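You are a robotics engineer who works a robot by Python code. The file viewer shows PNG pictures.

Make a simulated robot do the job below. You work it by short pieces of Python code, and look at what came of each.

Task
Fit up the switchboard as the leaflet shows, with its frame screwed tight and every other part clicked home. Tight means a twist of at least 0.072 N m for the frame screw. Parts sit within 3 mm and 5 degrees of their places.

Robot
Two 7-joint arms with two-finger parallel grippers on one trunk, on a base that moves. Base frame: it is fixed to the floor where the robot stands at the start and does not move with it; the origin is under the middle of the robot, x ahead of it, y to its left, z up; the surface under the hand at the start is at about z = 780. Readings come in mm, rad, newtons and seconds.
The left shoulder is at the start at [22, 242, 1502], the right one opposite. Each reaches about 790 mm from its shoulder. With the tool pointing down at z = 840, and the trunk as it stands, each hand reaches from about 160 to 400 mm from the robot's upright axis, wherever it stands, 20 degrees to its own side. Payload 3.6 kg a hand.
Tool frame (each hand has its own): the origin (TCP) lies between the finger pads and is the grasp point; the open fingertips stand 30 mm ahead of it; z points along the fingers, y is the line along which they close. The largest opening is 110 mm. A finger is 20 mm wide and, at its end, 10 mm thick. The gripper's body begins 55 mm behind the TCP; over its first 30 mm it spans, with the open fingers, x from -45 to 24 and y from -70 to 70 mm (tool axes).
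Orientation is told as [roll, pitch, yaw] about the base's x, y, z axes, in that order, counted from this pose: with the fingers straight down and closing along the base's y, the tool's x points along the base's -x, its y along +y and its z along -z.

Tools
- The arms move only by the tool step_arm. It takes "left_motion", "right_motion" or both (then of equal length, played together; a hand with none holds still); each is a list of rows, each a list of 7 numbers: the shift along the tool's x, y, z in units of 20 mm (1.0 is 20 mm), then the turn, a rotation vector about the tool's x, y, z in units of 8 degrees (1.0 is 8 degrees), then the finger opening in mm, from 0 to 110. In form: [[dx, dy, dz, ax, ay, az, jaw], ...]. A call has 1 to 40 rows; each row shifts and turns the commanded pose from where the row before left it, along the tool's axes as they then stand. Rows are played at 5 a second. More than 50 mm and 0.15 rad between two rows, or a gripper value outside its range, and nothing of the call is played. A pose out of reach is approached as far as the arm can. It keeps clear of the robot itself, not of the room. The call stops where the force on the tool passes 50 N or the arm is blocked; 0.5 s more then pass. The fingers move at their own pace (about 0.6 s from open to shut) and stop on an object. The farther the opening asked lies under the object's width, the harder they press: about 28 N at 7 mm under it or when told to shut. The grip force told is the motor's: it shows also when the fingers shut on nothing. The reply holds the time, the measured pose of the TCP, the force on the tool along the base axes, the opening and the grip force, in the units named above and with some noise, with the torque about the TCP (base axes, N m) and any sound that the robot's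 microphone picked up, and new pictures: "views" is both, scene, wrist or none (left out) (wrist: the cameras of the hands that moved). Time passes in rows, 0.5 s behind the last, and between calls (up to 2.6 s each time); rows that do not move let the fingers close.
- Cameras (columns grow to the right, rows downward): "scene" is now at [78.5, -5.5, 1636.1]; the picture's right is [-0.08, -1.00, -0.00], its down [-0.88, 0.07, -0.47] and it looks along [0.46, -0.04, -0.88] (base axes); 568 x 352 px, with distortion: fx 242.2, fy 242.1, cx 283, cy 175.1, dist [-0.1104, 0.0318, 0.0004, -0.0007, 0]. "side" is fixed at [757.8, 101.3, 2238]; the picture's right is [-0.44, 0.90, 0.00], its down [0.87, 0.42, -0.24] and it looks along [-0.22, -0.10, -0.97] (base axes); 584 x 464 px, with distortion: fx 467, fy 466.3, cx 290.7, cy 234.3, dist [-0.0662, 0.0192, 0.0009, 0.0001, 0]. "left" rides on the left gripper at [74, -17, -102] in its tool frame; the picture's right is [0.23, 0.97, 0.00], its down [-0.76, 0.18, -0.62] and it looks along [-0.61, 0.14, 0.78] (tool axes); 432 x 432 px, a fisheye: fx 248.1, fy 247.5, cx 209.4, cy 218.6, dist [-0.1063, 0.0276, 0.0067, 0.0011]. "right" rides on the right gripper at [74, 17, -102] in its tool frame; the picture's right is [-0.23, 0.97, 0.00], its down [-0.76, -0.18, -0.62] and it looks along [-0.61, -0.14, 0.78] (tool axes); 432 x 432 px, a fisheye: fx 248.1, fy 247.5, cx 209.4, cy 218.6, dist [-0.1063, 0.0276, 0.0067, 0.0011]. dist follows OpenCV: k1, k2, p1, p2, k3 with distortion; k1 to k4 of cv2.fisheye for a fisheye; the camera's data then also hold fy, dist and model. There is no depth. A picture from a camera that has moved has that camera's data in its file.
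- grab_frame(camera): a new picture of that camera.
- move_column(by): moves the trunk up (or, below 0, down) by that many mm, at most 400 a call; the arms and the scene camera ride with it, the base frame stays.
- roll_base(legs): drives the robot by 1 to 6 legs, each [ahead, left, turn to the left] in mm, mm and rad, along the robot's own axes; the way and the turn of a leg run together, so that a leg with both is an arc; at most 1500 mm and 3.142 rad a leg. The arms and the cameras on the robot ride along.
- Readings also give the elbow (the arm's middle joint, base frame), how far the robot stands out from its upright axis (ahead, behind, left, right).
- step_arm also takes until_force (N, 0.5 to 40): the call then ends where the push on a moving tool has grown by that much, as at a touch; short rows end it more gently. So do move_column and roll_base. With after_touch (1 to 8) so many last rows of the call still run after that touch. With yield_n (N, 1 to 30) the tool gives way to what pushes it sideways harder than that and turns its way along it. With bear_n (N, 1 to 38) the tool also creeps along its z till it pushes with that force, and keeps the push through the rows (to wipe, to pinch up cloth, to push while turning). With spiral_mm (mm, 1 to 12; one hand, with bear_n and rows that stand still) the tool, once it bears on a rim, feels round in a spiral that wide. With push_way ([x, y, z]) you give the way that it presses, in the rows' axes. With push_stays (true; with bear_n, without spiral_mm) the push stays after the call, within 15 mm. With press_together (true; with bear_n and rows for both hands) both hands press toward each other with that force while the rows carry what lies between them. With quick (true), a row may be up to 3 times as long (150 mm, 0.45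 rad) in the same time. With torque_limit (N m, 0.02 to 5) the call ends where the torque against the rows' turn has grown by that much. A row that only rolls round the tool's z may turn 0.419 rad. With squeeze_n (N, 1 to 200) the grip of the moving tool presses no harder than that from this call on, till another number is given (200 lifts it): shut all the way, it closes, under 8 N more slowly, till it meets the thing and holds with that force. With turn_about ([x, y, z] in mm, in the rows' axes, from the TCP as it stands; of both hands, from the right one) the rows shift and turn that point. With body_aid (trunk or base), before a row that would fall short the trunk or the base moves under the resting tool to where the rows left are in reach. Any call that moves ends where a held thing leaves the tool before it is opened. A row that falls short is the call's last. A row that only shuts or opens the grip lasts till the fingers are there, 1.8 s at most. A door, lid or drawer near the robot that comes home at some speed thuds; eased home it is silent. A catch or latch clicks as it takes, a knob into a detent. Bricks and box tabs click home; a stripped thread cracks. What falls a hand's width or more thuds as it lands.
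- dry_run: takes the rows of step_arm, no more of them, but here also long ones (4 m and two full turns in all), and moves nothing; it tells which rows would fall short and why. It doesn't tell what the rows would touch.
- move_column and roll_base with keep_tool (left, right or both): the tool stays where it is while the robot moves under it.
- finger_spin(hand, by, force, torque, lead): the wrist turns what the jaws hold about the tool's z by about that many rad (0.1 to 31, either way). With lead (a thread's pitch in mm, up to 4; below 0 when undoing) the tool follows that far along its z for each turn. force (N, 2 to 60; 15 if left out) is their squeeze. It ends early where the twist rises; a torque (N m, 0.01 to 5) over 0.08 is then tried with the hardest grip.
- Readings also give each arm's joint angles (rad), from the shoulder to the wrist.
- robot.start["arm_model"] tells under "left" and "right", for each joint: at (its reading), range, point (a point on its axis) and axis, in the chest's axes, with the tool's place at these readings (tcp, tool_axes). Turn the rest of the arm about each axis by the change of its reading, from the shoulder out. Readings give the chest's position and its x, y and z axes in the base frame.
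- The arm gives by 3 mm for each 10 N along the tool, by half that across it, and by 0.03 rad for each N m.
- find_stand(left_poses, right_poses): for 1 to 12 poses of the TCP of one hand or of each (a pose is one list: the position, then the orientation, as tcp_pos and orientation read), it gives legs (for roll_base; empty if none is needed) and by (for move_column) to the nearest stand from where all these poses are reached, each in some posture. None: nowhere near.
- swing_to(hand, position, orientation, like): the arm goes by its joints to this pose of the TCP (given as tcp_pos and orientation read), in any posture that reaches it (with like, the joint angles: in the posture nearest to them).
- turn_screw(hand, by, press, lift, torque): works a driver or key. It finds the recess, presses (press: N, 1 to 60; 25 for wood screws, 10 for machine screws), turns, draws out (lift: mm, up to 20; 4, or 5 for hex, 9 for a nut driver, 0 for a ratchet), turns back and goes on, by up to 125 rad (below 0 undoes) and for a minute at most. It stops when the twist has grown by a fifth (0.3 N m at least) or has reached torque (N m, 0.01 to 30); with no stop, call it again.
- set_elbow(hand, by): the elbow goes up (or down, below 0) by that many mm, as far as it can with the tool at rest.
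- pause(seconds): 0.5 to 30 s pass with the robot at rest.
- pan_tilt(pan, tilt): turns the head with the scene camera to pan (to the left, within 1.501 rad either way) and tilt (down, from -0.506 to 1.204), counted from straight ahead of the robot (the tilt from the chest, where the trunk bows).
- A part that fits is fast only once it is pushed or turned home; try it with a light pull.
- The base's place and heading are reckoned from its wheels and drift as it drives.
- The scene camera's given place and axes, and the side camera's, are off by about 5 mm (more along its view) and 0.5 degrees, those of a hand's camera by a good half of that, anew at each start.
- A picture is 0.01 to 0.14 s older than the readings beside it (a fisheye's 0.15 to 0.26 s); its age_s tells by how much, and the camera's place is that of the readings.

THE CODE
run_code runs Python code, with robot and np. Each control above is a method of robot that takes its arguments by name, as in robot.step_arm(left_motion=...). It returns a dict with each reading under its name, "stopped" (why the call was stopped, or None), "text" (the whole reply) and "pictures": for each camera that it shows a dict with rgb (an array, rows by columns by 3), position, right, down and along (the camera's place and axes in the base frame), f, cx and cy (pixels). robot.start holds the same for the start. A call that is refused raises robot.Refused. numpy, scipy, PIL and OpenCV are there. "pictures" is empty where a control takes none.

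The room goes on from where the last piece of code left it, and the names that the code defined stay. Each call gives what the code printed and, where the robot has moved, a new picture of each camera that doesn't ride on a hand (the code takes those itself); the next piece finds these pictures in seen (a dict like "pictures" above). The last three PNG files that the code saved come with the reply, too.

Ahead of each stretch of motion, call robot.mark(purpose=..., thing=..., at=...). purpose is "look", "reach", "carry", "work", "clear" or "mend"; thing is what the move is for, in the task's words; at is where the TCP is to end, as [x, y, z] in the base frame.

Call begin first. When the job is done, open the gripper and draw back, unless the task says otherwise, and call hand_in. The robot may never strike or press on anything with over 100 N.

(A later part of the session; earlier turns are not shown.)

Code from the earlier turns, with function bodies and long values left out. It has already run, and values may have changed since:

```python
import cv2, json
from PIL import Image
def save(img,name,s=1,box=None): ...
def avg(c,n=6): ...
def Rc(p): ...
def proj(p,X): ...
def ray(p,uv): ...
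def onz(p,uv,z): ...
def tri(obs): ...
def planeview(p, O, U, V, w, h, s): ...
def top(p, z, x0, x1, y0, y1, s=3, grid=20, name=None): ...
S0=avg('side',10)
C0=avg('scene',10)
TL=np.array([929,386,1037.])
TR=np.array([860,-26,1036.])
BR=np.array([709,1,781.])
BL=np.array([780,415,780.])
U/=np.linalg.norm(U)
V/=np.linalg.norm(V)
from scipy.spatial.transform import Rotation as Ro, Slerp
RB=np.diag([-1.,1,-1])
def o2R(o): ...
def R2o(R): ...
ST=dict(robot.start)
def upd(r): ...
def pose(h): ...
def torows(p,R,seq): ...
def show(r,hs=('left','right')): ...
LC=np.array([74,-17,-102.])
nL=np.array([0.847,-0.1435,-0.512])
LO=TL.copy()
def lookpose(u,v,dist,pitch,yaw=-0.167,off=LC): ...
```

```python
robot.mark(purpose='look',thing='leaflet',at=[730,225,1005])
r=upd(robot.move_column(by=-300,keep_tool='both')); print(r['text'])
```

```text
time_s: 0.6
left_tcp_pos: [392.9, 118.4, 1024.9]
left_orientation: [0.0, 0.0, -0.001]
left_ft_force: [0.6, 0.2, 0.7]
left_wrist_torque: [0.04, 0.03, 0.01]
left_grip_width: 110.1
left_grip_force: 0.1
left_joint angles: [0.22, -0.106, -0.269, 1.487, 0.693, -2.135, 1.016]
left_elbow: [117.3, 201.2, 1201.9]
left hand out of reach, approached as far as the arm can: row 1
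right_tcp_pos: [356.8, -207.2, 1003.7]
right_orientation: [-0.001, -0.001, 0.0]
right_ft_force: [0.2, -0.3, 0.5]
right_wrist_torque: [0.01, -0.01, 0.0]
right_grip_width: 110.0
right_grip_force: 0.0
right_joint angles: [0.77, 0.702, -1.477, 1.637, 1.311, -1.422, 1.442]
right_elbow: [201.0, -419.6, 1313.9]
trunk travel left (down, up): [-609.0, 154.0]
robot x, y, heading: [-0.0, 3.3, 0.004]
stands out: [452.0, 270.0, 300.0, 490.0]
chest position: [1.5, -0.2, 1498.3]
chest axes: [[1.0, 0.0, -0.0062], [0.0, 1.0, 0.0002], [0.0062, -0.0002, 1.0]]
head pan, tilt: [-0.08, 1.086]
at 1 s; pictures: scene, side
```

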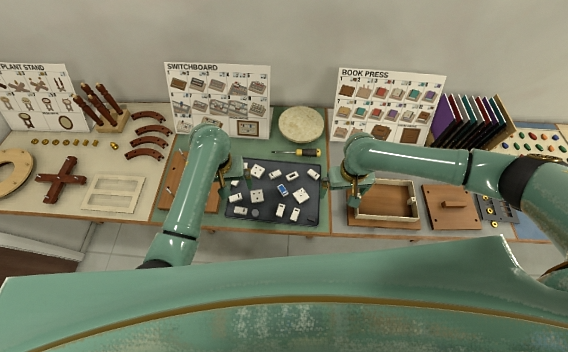

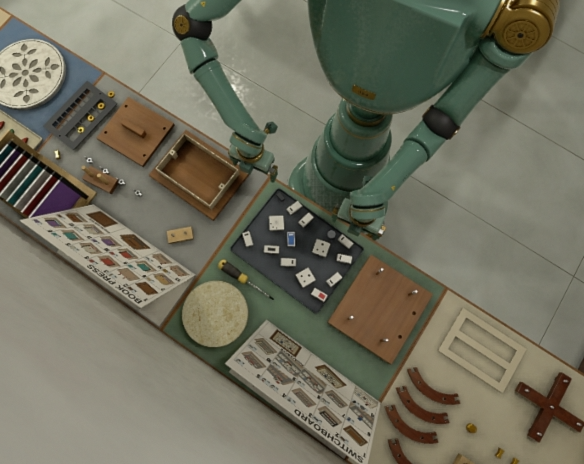

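```python
AM=robot.start['arm_model']
def fk(h,q,chest=None):
    m=AM[h];R=np.eye(3);t=np.zeros(3);pts=[];axs=[]
    for i in range(7):
        a=np.array(m['axis'][i]);a=a/np.linalg.norm(a);p=np.array(m['point'][i])
        pts.append(R@p+t);axs.append(R@a)
        Q=Ro.from_rotvec(a*(q[i]-m['at'][i])).as_matrix()
        t=t+R@(p-Q@p);R=R@Q
    P=R@np.array(m['tcp'])+t;T=R@np.array(m['tool_axes']).T
    if chest is None: chest=(np.array(ST['chest position']),np.array(ST['chest axes']).T)
    c,C=chest
    return C@P+c,C@T,np.array(pts)@C.T+c,np.array(axs)@C.T
for h in['left','right']:
    P_,T_,pts,axs=fk(h,ST[h+'_joint angles']);print(P_,ST[h+'_tcp_pos']);print(np.linalg.norm(pts[3]-pts[1]),np.linalg.norm(pts[5]-pts[3]),np.linalg.norm(P_-pts[5]))
def curve(p,R,j,wps,v=40,w=0.13,rad=40,ease=True):
    # dense curve through waypoints with rounded corners; returns list of (p,R,j), cost
    W=[(np.array(p,float),R,float(j))]
    for a in wps:
        W.append((np.array(a[0],float),a[1] if a[1] is not None else W[-1][1],float(a[2]) if a[2] is not None else W[-1][2]))
    def lerp(A,B,s):
        return (A[0]+(B[0]-A[0])*s,A[1]@Ro.from_rotvec(s*Ro.from_matrix(A[1].T@B[1]).as_rotvec()).as_matrix(),A[2]+(B[2]-A[2])*s)
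    D=[W[0]];cur=W[0]
    for i in range(1,len(W)):
        if i<len(W)-1 and rad>0:
            l0=np.linalg.norm(W[i][0]-W[i-1][0]);l1=np.linalg.norm(W[i+1][0]-W[i][0])
            rr=min(rad,.5*l0,.5*l1)
            A=lerp(W[i],W[i-1],rr/max(l0,1e-6));B=lerp(W[i],W[i+1],rr/max(l1,1e-6))
            D+=[lerp(cur,A,s) for s in np.linspace(0,1,31)[1:]]
            D+=[lerp(lerp(A,W[i],s),lerp(W[i],B,s),s) for s in np.linspace(0,1,13)[1:]];cur=B
        else:
            D+=[lerp(cur,W[i],s) for s in np.linspace(0,1,31)[1:]];cur=W[i]
    c=[0]
    for A,B in zip(D[:-1],D[1:]):
        rv=Ro.from_matrix(A[1].T@B[1]).as_rotvec()
        c.append(c[-1]+max(np.linalg.norm(B[0]-A[0])/v,np.linalg.norm(rv)/w,1e-6))
    c=np.array(c)
    def at(s):
        x=s*c[-1];k=min(max(np.searchsorted(c,x),1),len(c)-1)
        return lerp(D[k-1],D[k],(x-c[k-1])/(c[k]-c[k-1]))
    return at,c[-1]
def profile(n):
    wt=np.array([min(1,(i+.7)/2.2,(n-i-.3)/2.6) for i in range(n)]);return np.cumsum(wt)/wt.sum(),wt.sum()
JAW={'left':110.,'right':110.}
def plan(v=42,w=0.135,rad=40,**hw):
    cs={h:curve(*pose(h),JAW[h],wps,v,w,rad) for h,wps in hw.items()}
    need=max(c[1] for c in cs.values());n=1
    while profile(n)[1]<need: n+=1
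    s=profile(n)[0]
    return {h:[cs[h][0](x) for x in s] for h in cs}
def dry(pl):
    return robot.dry_run(**{h+'_motion':torows(*pose(h),sq[:40]) for h,sq in pl.items()})['text']
def play(pl,verbose=True,**kw):
    n=len(next(iter(pl.values())));rows={h:torows(*pose(h),sq) for h,sq in pl.items()}
    for i in range(0,n,40):
        r=upd(robot.step_arm(**{h+'_motion':rows[h][i:i+40] for h in pl},**{'views':'none',**kw}))
        for h in pl: JAW[h]=rows[h][i:i+40][-1][6]
        if r['stopped']: break
    if verbose: show(r,list(pl))
    return r
pL,RL=lookpose(210,150,250,0.7)
pl=plan(left=[([640,205,1085],RL,110)]);print(len(pl['left']),dry(pl))
print(onz(S0,[[365,92],[372,113],[300,170]],1300),onz(S0,[[365,92],[372,113]],1150))
```

```text
[ 391.70278175  120.28143333 1026.52988808] [392.9, 118.4, 1024.9]
313.3869461775312 289.5071900760499 190.00628717287114
[ 354.3610798  -207.6989416  1003.66516693] [356.8, -207.2, 1003.7]
313.4237496413467 289.454002144434 190.0068397518348
9 every row is in reach
[[ 177.56840699    5.85640538 1300.        ]
 [ 219.19224643   40.90708734 1300.        ]
 [ 412.41734633  -44.35603586 1300.        ]] [[  84.78083882   -9.40642958 1150.        ]
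 [ 133.06094255   31.2493721  1150.        ]]
at 1 s; pictures: scene, side
```

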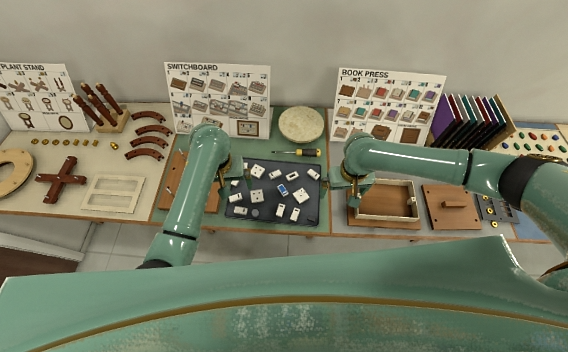

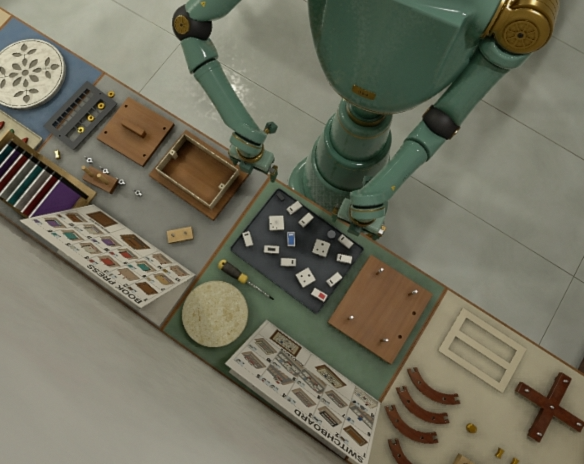

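```python
robot.mark(purpose='look',thing='leaflet',at=[730,225,1005])
r=play(pl)
r=upd(robot.move_column(by=-260,keep_tool='both')); print(r['text'])
L1=avg('left',4); save(L1['rgb'],'a.png',2)
```

```text
t 3.0 stopped: None
  left [641.5, 206.8, 1087.1] [0.005, -0.696, -0.169] F [0.6, -0.4, 0.6] T [0.01, -0.02, -0.02] w 110.1 g 0.0
  | left joints allow a turn about the tool's z of: [4.538, -3.491]
time_s: 7.3
left_tcp_pos: [641.4, 206.7, 1087.2]
left_orientation: [0.003, -0.696, -0.169]
left_ft_force: [0.0, -0.5, 0.3]
left_wrist_torque: [0.0, -0.02, -0.03]
left_grip_width: 110.1
left_grip_force: 0.2
left_joint angles: [0.927, 0.133, -0.192, 1.588, 0.951, -2.058, 0.768]
left_elbow: [304.5, 278.5, 1044.1]
right_tcp_pos: [356.3, -206.9, 1003.8]
right_orientation: [-0.001, -0.001, 0.0]
right_ft_force: [0.3, 0.1, 0.1]
right_wrist_torque: [0.02, 0.03, -0.02]
right_grip_width: 110.0
right_grip_force: 0.1
right_joint angles: [1.379, 0.951, -1.395, 2.288, 2.058, -1.998, 1.977]
right_elbow: [254.6, -479.4, 1184.2]
trunk travel left (down, up): [-349.0, 414.0]
robot x, y, heading: [-0.0, 3.3, 0.004]
stands out: [677.0, 270.0, 335.0, 545.0]
chest position: [38.6, -0.8, 1238.3]
chest axes: [[0.9944, 0.0, -0.1053], [0.0, 1.0, 0.0], [0.1053, 0.0, 0.9944]]
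head pan, tilt: [-0.08, 1.086]
at 7 s; pictures: scene, side, a.png
```

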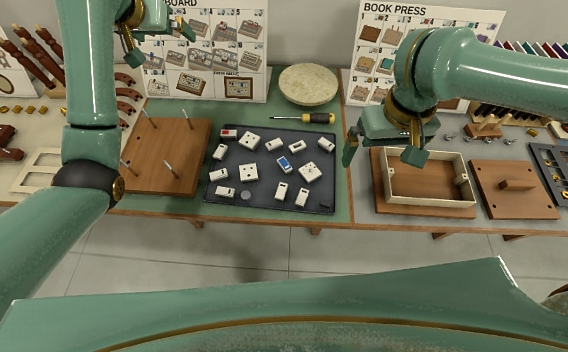

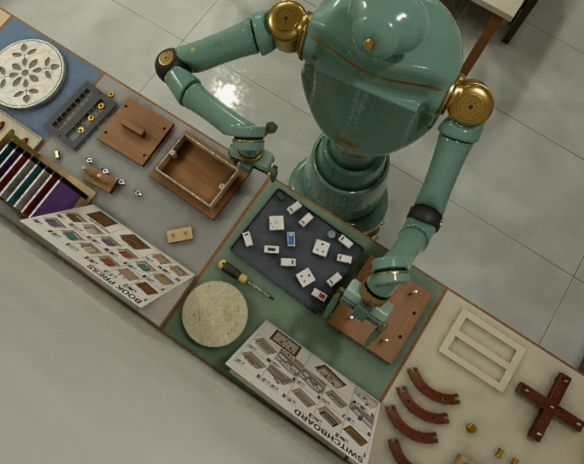

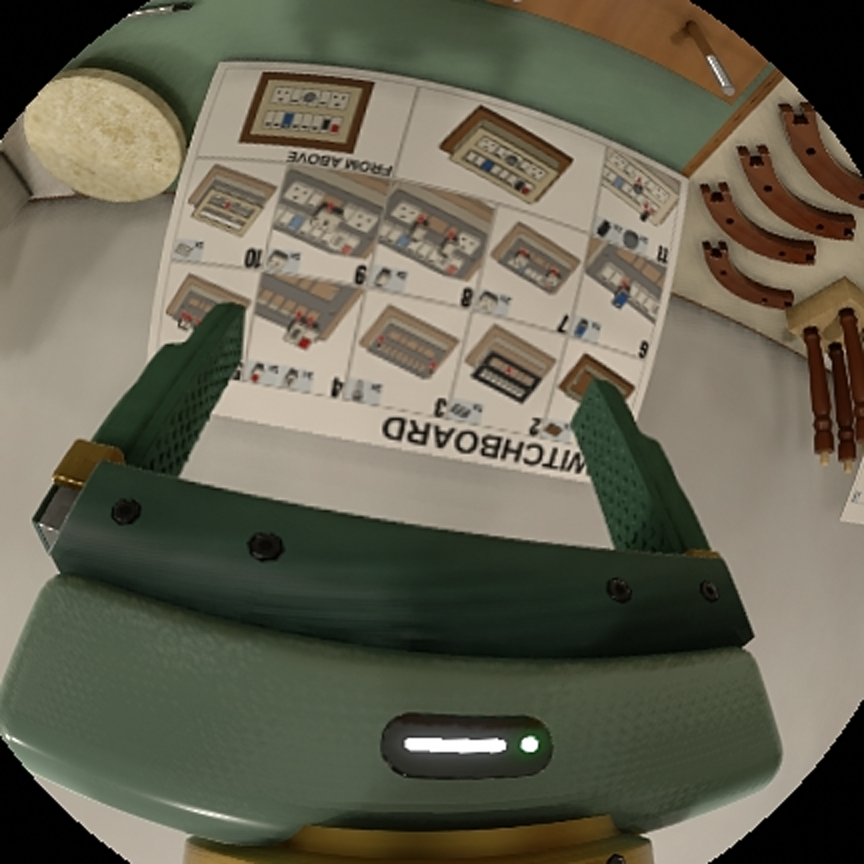

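```python
C1=avg('scene',8); R1=avg('right',6); L1=avg('left',10); S1=avg('side',8)
im=planeview(L1,LO-15*U-15*V,U,V,450,330,3);save(im,'a.png')
save(C1['rgb'],'b.png',5,(360,120,568,260))
```

```text
at 7 s; pictures: a.png, b.png
```

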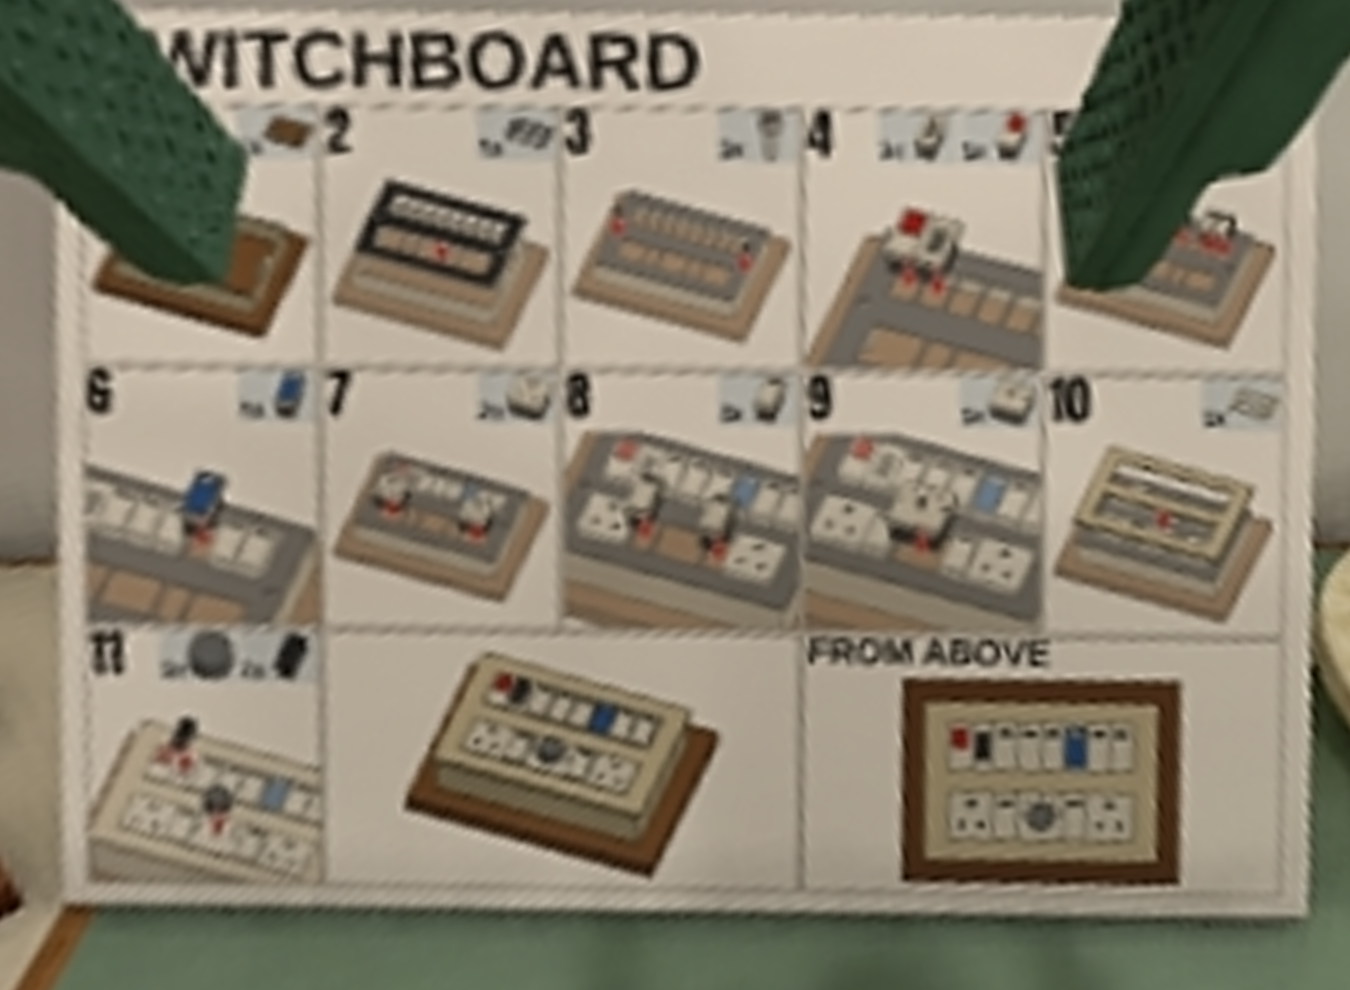

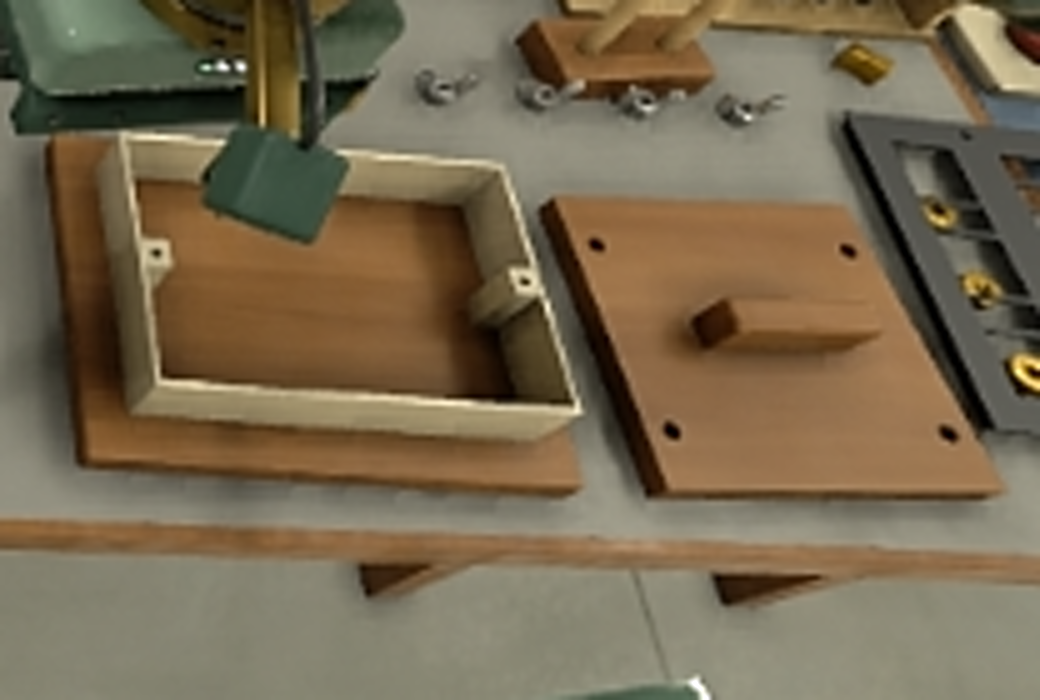

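```python
def lf(px,py): return LO+(px/3-15)*U+(py/3-15)*V
for nm,(a,b) in {'BR':((1308,917),None)}.items(): pass
im1=planeview(C1,LO-15*U-15*V,U,V,450,330,3);save(im1,'a.png')
p2,R2=lookpose(325,215,190,0.75);print(p2)
pl=plan(left=[(p2,R2,110)]);print(len(pl['left']),dry(pl))
print(proj(L1,[lf(1308,917)]))
```

```text
[730.32550694 109.24060564 925.4076535 ]
7 every row is in reach
[[109.1449125  30.4150761]]
at 7 s; pictures: scene, side, a.png
```

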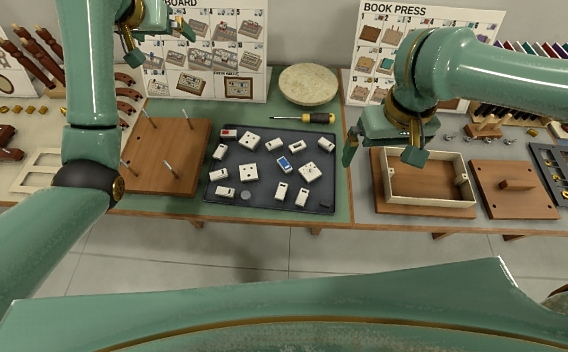

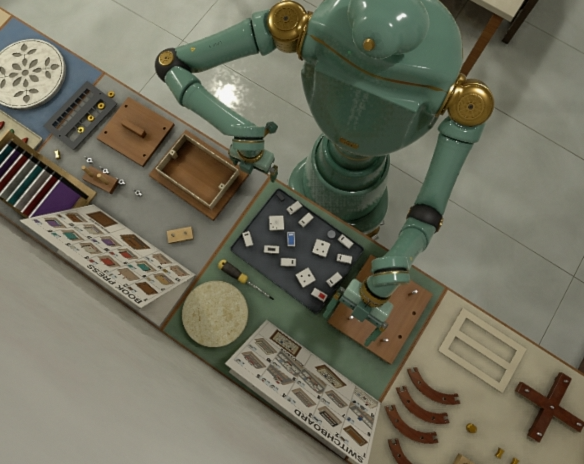

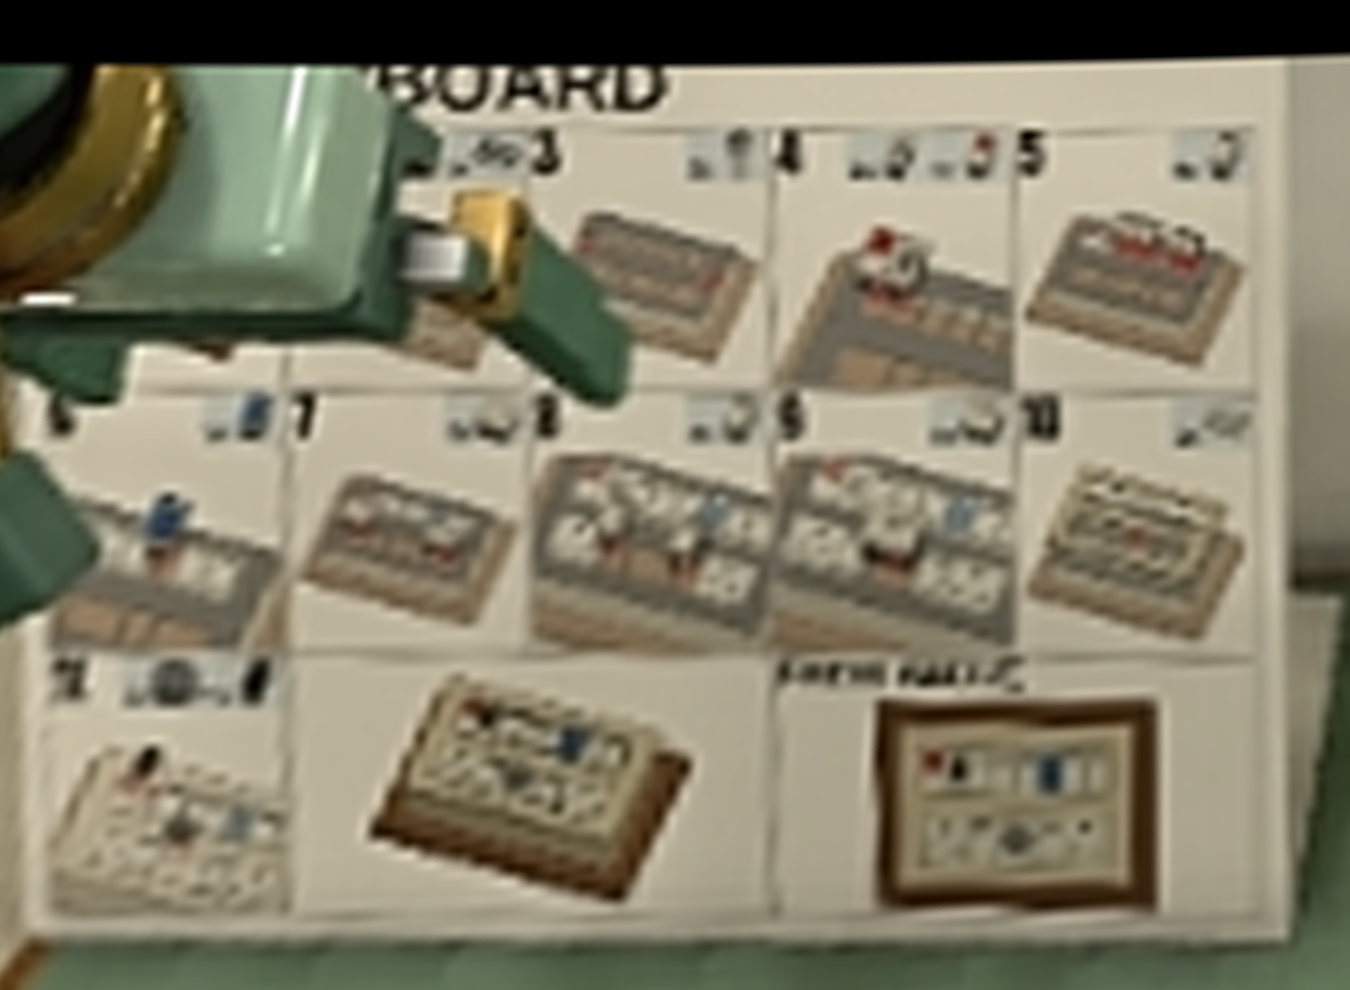

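```python
robot.mark(purpose='look',thing='leaflet',at=[730,109,925])
r=play(pl)
L2=avg('left',12)
save(L2['rgb'],'a.png',2)
save(planeview(L2,LO+160*U+100*V,U,V,265,195,5),'b.png')
save(planeview(L2,LO+0*U+10*V,U,V,260,285,4),'c.png')
```

```text
t 9.2 stopped: None
  left [728.7, 107.0, 924.5] [-0.006, -0.749, -0.159] F [0.3, 0.4, 0.9] T [0.01, -0.01, 0.01] w 110.1 g 0.0
  | left joints allow a turn about the tool's z of: [3.84, -2.967]
at 9 s; pictures: scene, side, a.png, b.png, c.png
```

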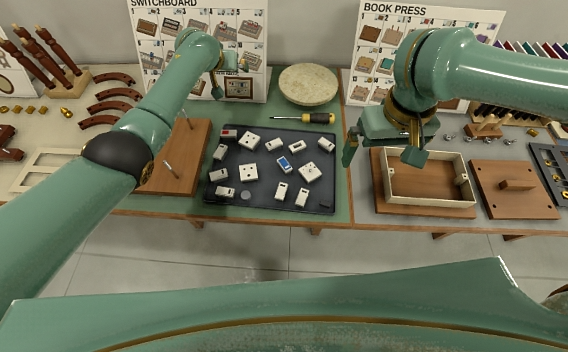

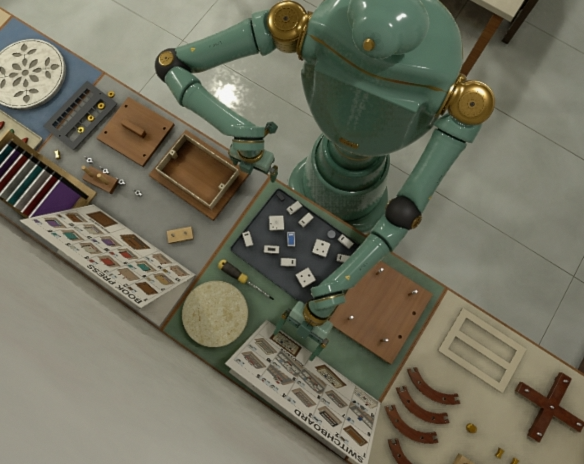

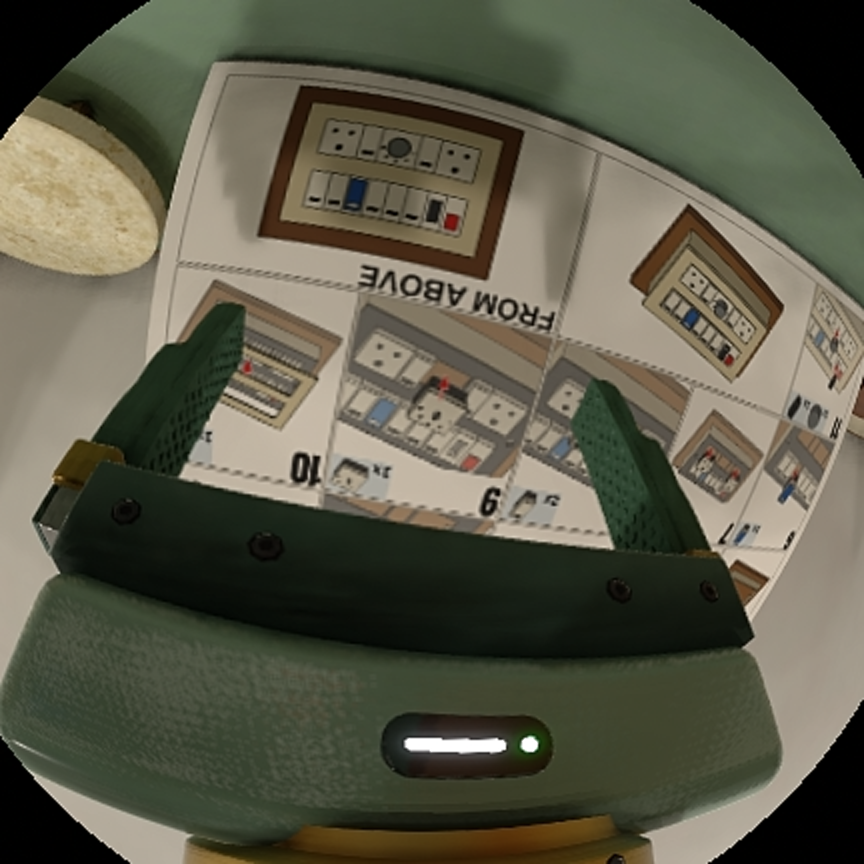

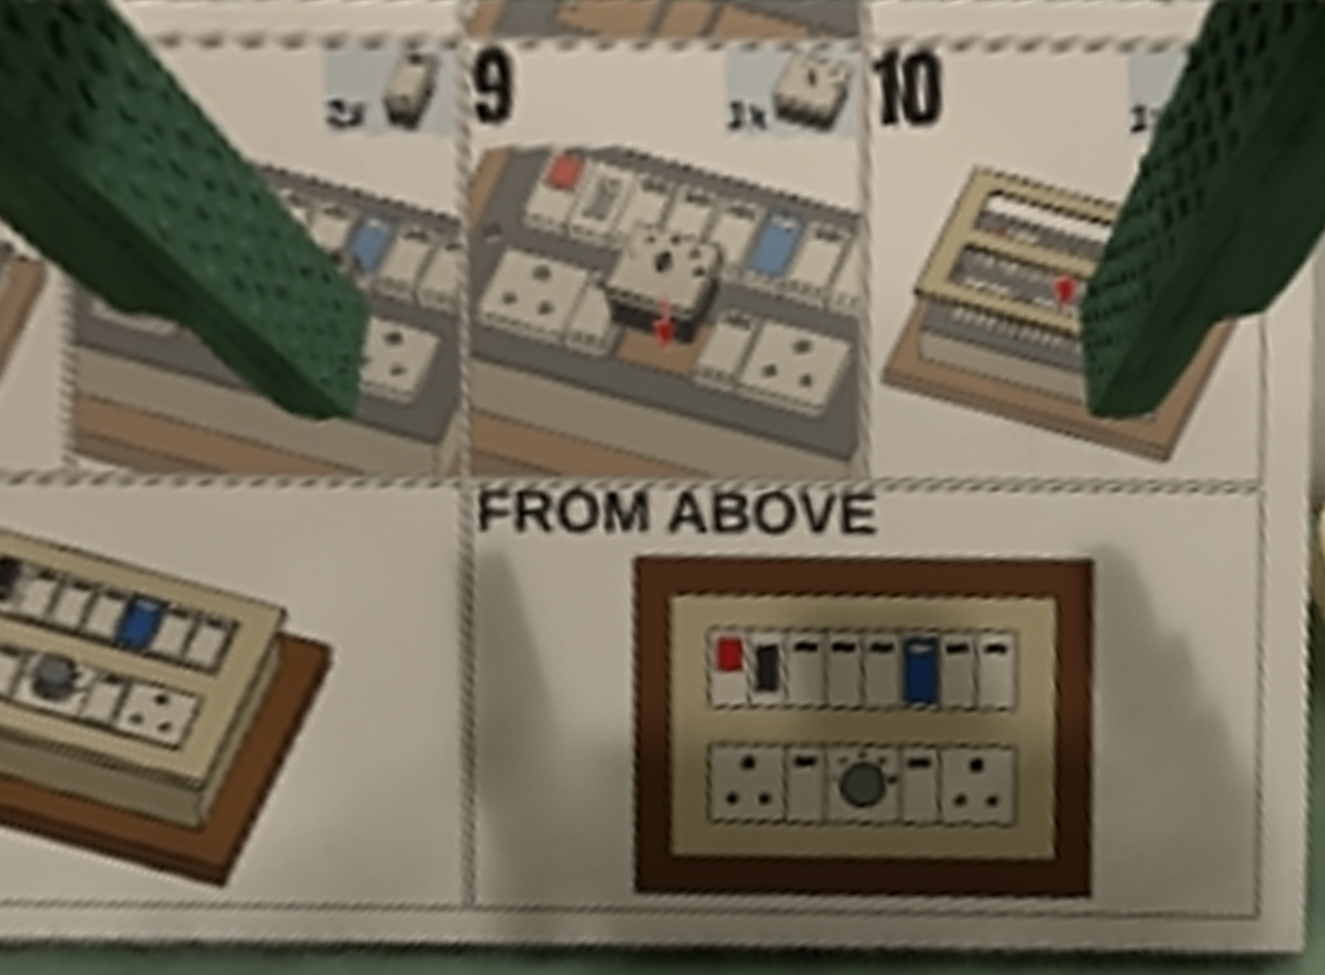

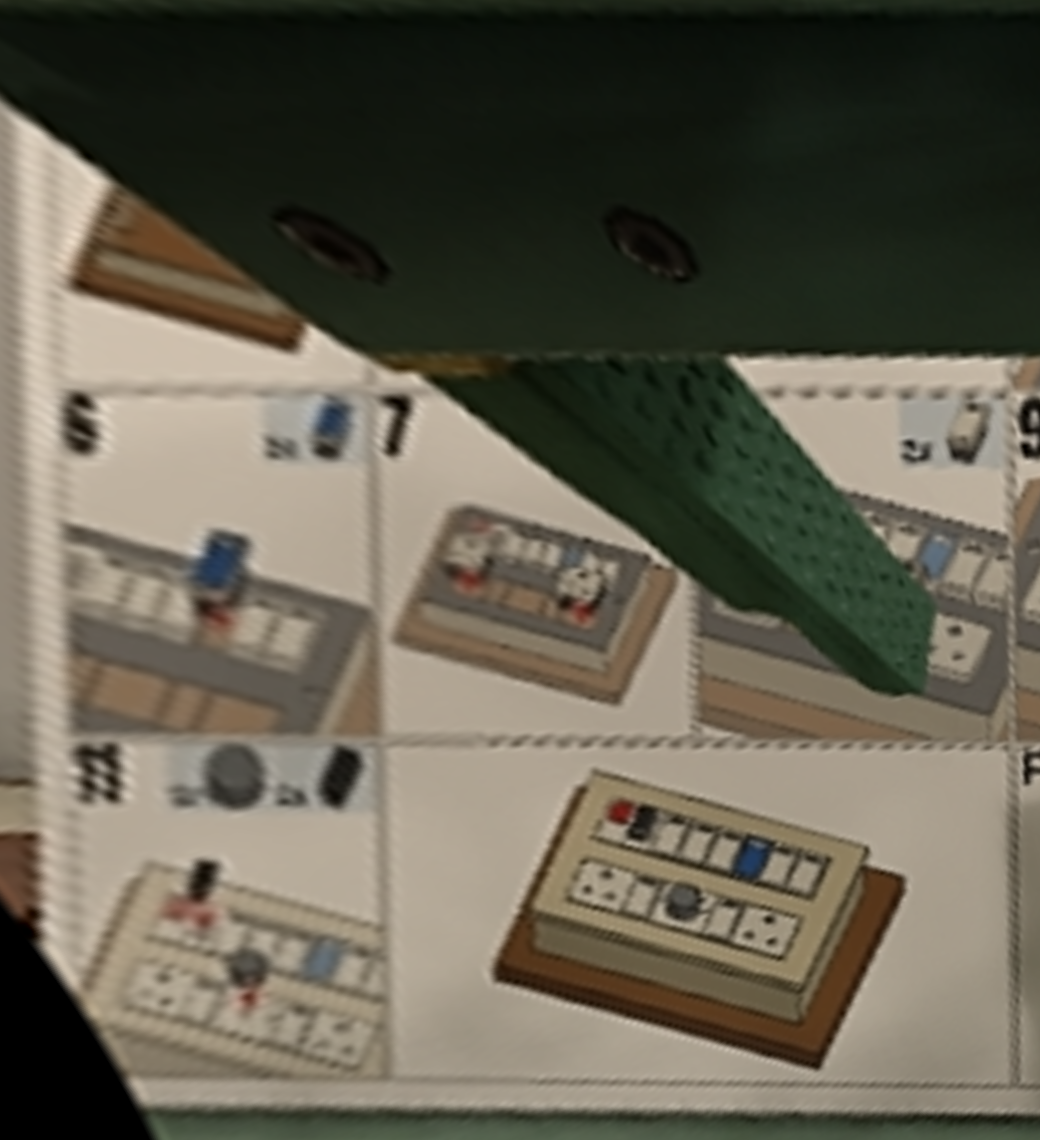

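```python
print('feet',onz(C1,[[313,234],[434,239],[505,240],[198,226]],0))
e=onz(C1,[[130,210],[300,222],[400,227],[540,232]],780);print(e)
e=onz(S0,[[435/4+160,25/4+170],[1150/4+160,470/4+170],[55,0]],780);print(e)
save(C1['rgb'],'a.png',4,(100,190,400,290))
pl=plan(left=[([620,130,990],None,110),([430,200,990],o2R([0,-0.2,0]),110)]);print(len(pl['left']),dry(pl))
```

```text
feet [[  451.29056453  -203.83434357     0.        ]
 [  350.34179329  -912.77479793     0.        ]
 [  293.60120528 -1367.49997971     0.        ]
 [  548.98542445   458.9565527      0.        ]]
[[ 362.99314092  384.65470158  780.        ]
 [ 298.55088433  -62.2950706   780.        ]
 [ 261.73236536 -315.49529327  780.        ]
 [ 207.57844498 -703.3533741   780.        ]]
[[  286.36735075  -208.89295156   780.        ]
 [  372.9212097    463.76917131   780.        ]
 [   -2.91742919 -1266.60962854   780.        ]]
10 every row is in reach
at 9 s; pictures: scene, side, a.png
```

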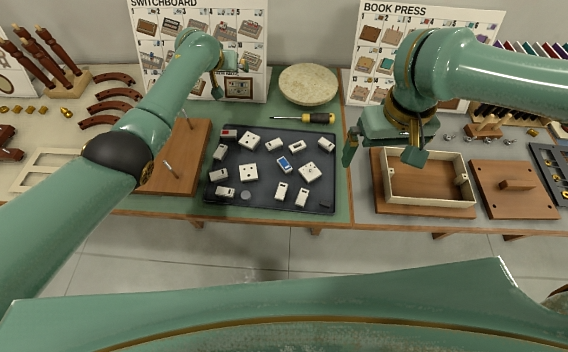

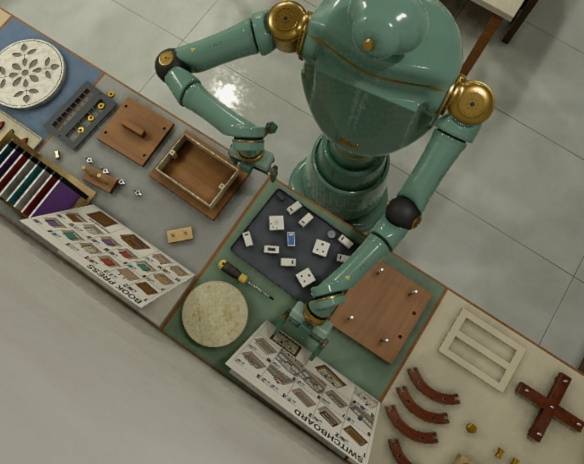

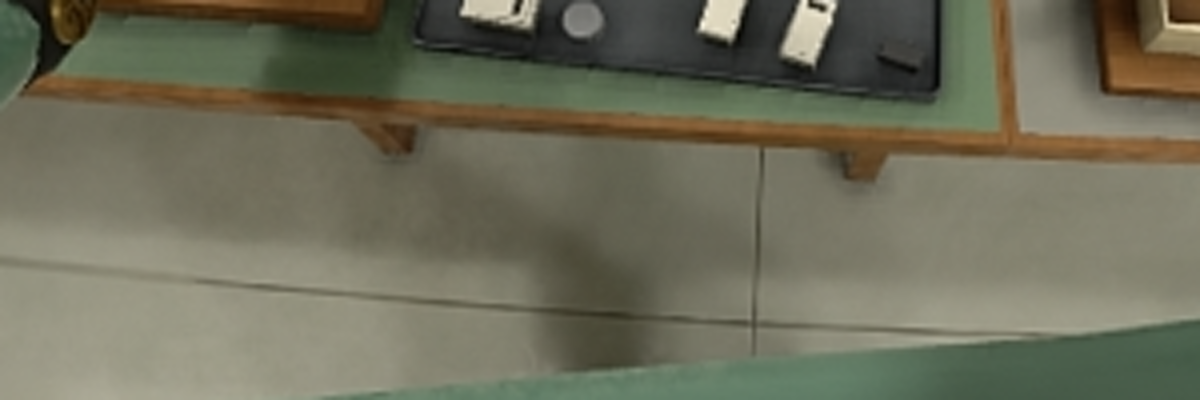

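```python
print('peg',tri([(C0,[140/5+140,693/5+50]),(S0,[1020/4+160,487/4+170])]))
TY=-0.137
Nn=np.array([np.cos(TY),np.sin(TY),0]);Tt=np.array([-np.sin(TY),np.cos(TY),0]);Z=np.array([0,0,1.])
def tf(n,t,z): return n*Nn+t*Tt+z*Z
def nt(p): p=np.array(p);return np.stack([p@Nn,p@Tt,p@Z],-1)
robot.mark(purpose='clear',thing='leaflet',at=[430,200,990])
r=play(pl)
def leg(n,t,head=TY):
    x,y,h=ST['robot x, y, heading'];D=tf(n,t,0)[:2]-[x,y];th=head-h
    a=-(h+th/2);M=np.array([[np.cos(a),-np.sin(a)],[np.sin(a),np.cos(a)]])
    d=M@D/np.sinc(th/2/np.pi);return [float(d[0]),float(d[1]),float(th)]
print(leg(70,-450))
robot.mark(purpose='reach',thing='frame',at=[370,-885,800])
r=upd(robot.roll_base(legs=[leg(70,-450)]));print(r['text'])
```

```text
peg (array([452.25040005, 360.00408171, 887.64109981]), [4.892486527244038, 4.892486527244146])
t 12.4 stopped: None
  left [431.2, 201.8, 987.5] [0.001, -0.206, 0.0] F [0.1, 0.8, -0.3] T [-0.01, 0.03, 0.03] w 110.1 g 0.0
  | left joints allow a turn about the tool's z of: [5.061, -1.047]
[38.378459104607025, -457.4846505030227, -0.14100000000000001]
time_s: 15.8
left_tcp_pos: [459.2, -310.6, 988.5]
left_orientation: [0.002, -0.205, -0.136]
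left_ft_force: [-0.1, 0.2, -0.1]
left_wrist_torque: [0.03, -0.06, 0.03]
left_grip_width: 110.1
left_grip_force: 0.1
left_joint angles: [1.056, 0.806, -1.038, 2.135, 1.812, -2.178, 1.892]
left_elbow: [319.3, -39.6, 1110.0]
right_tcp_pos: [328.6, -705.3, 1003.1]
right_orientation: [-0.001, 0.001, -0.136]
right_ft_force: [0.4, -0.3, -0.3]
right_wrist_torque: [0.0, -0.01, -0.01]
right_grip_width: 110.0
right_grip_force: 0.0
right_joint angles: [1.384, 0.951, -1.395, 2.29, 2.065, -2.002, 1.981]
right_elbow: [192.1, -961.9, 1181.3]
trunk travel left (down, up): [-350.0, 413.0]
robot x, y, heading: [6.2, -453.5, -0.134]
stands out: [463.0, 279.0, 522.0, 545.0]
chest position: [43.3, -455.5, 1235.9]
chest axes: [[0.9851, -0.1349, -0.1071], [0.1357, 0.9908, 0.0004], [0.106, -0.015, 0.9943]]
head pan, tilt: [-0.082, 1.086]
at 16 s; pictures: scene, side
```

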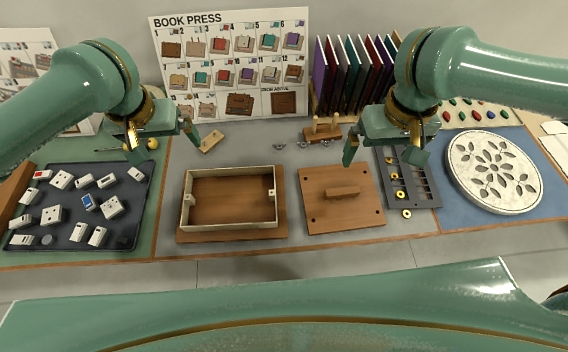

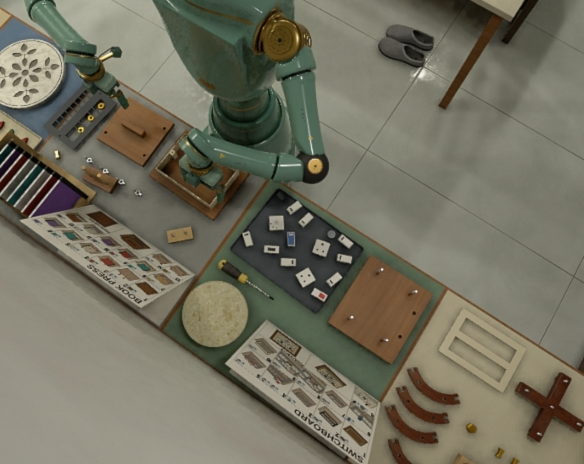

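```python
C2=avg('scene',8);L3=avg('left',8);R3=avg('right',8);S2=avg('side',8)
save(L3['rgb'],'a.png',2.5,(0,0,432,300));save(R3['rgb'],'b.png',2.5,(0,0,432,300));save(C2['rgb'],'c.png',9,(355,130,465,230))
```

```text
at 16 s; pictures: a.png, b.png, c.png
```

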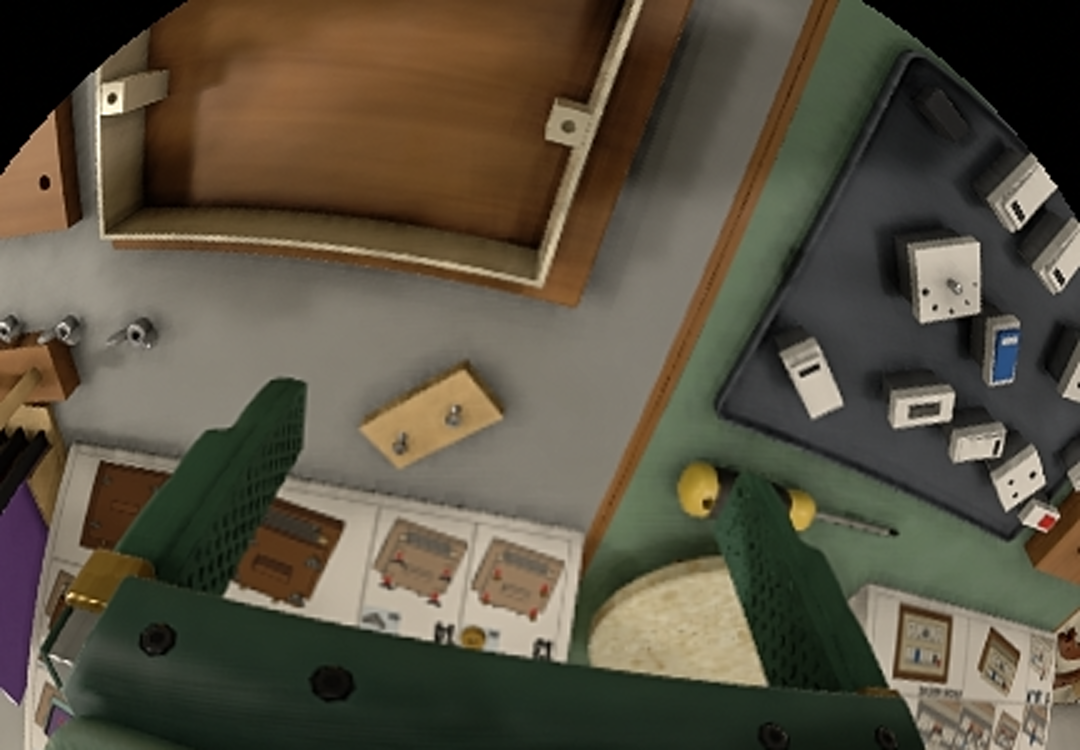

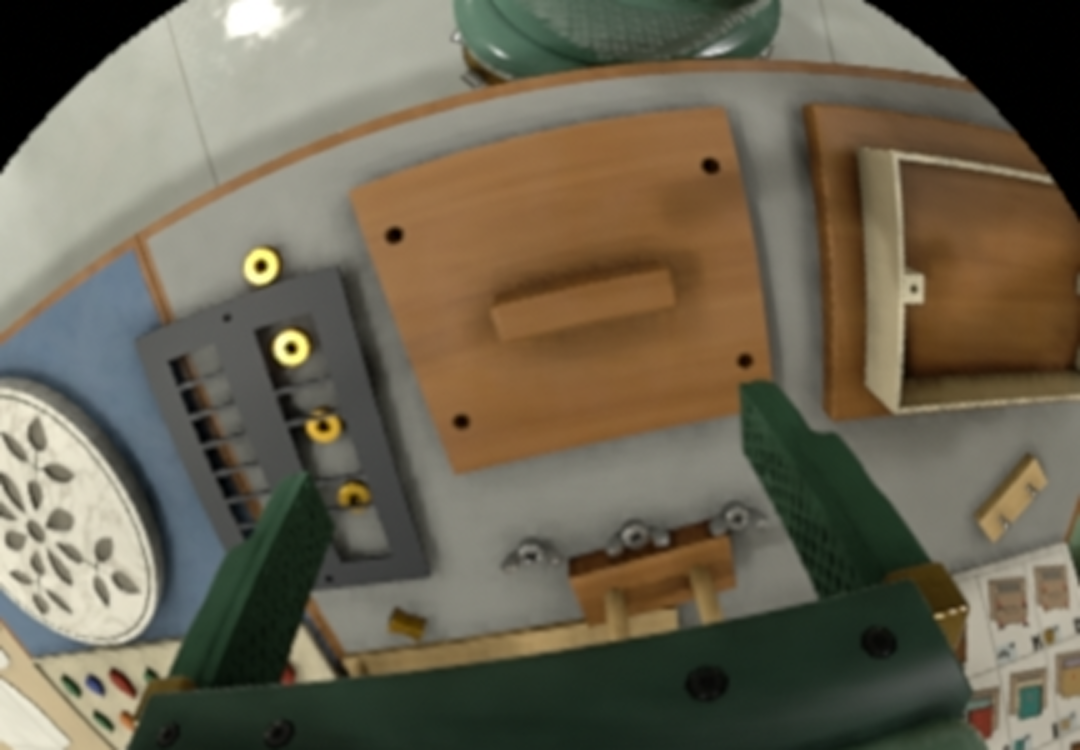

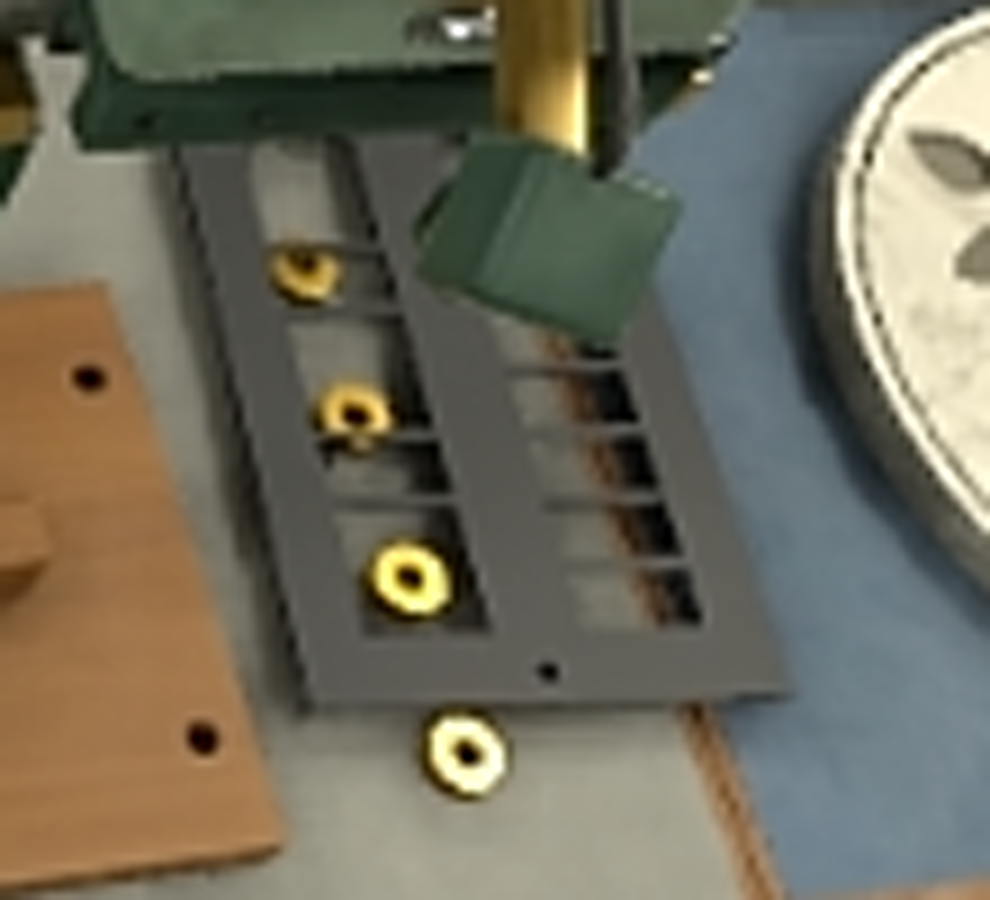

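```python
def px(u,v,s,ox=0,oy=0): return np.array([(u+.5)/s-.5+ox,(v+.5)/s-.5+oy])
r_=lambda u,v:(R3,px(u,v,2.5)); c_=lambda u,v:(C2,px(u,v,9,355,130)); s_=lambda u,v:(S0,px(u,v,7,30,60)); l_=lambda u,v:(L3,px(u,v,2.5))
np.set_printoptions(precision=2,suppress=True,linewidth=160)
F={'nearhole':[r_(227,317),c_(548,671),s_(492,234)],'farhole':[r_(329,579),s_(208,529)],'NL':[r_(336,266),c_(308,703),s_(608,305)],'NR':[r_(136,340),c_(793,692),s_(400,148)],'FL':[r_(428,572),s_(307,628)],
'w4':[r_(261,265),c_(467,752),s_(567,237)],'w3':[r_(291,347),c_(411,578),s_(497,321)],
'lidNR':[r_(394,235),c_(203,739),s_(672,321)],'lidFR':[r_(461,421),c_(89,378),s_(529,506)],'lidFL':[r_(744,360),l_(44,182),s_(799,667)],'bossR':[r_(914,288),l_(112,99),s_(996,646)],'boxFR':[r_(897,412),l_(103,238),s_(884,757)]}
for k,o in F.items():
    X,e=tri(o);print(k,nt(X),np.round(e,1))
def ttop(p,z,n0,n1,t0,t1,s=3,grid=20,name=None):
    im=planeview(p,tf(n1,t1,z),-Tt,-Nn,t1-t0,n1-n0,s).copy()
    if grid:
        for x in np.arange(np.ceil(n0/grid)*grid,n1+.1,grid):
            r=int(round((n1-x)*s-.5)); cv2.line(im,(0,r),(8,r),(255,255,0),1); cv2.putText(im,str(int(x)),(9,r+4),0,0.38,(255,255,0),1)
            for y in np.arange(np.ceil(t0/grid)*grid,t1+.1,grid):
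                cv2.circle(im,(int(round((t1-y)*s-.5)),r),1,(255,0,255),-1)
        for y in np.arange(np.ceil(t0/grid)*grid,t1+.1,grid):
            c=int(round((t1-y)*s-.5)); cv2.line(im,(c,0),(c,8),(255,255,0),1); cv2.putText(im,str(int(y)),(c-14,20),0,0.38,(255,255,0),1)
    if name: Image.fromarray(im).save(name)
    return im
ttop(R3,795,340,640,-940,-700,3.5,20,'a.png');ttop(L3,850,340,680,-520,-200,3,20,'b.png');ttop(C2,850,340,680,-520,-200,3,20,'c.png');
```

```text
nearhole [ 386.4  -826.21  789.82] [ 2.4  9.3 10.1]
farhole [ 589.19 -841.07  796.05] [5.9 5.9]
NL [ 383.4  -750.05  791.13] [ 0.9  9.9 10.4]
NR [ 373.59 -906.14  781.09] [2.4 7.7 9.2]
FL [ 601.   -768.1   793.01] [5. 5.]
w4 [ 365.4  -794.76  787.18] [ 2.1  9.2 10.2]
w3 [ 420.83 -795.01  786.22] [ 1.8  9.4 10.1]
lidNR [ 374.63 -712.61  798.93] [ 2.  10.3 10.1]
lidFR [ 490.75 -708.15  797.89] [ 0.9 10.7 10.6]
lidFL [ 485.72 -547.14  797.36] [3.  5.7 7.8]
bossR [ 434.19 -454.59  840.54] [2.1 6.1 7.2]
boxFR [ 507.36 -464.34  840.93] [1.8 5.9 6.8]
at 16 s; pictures: a.png, b.png, c.png
```

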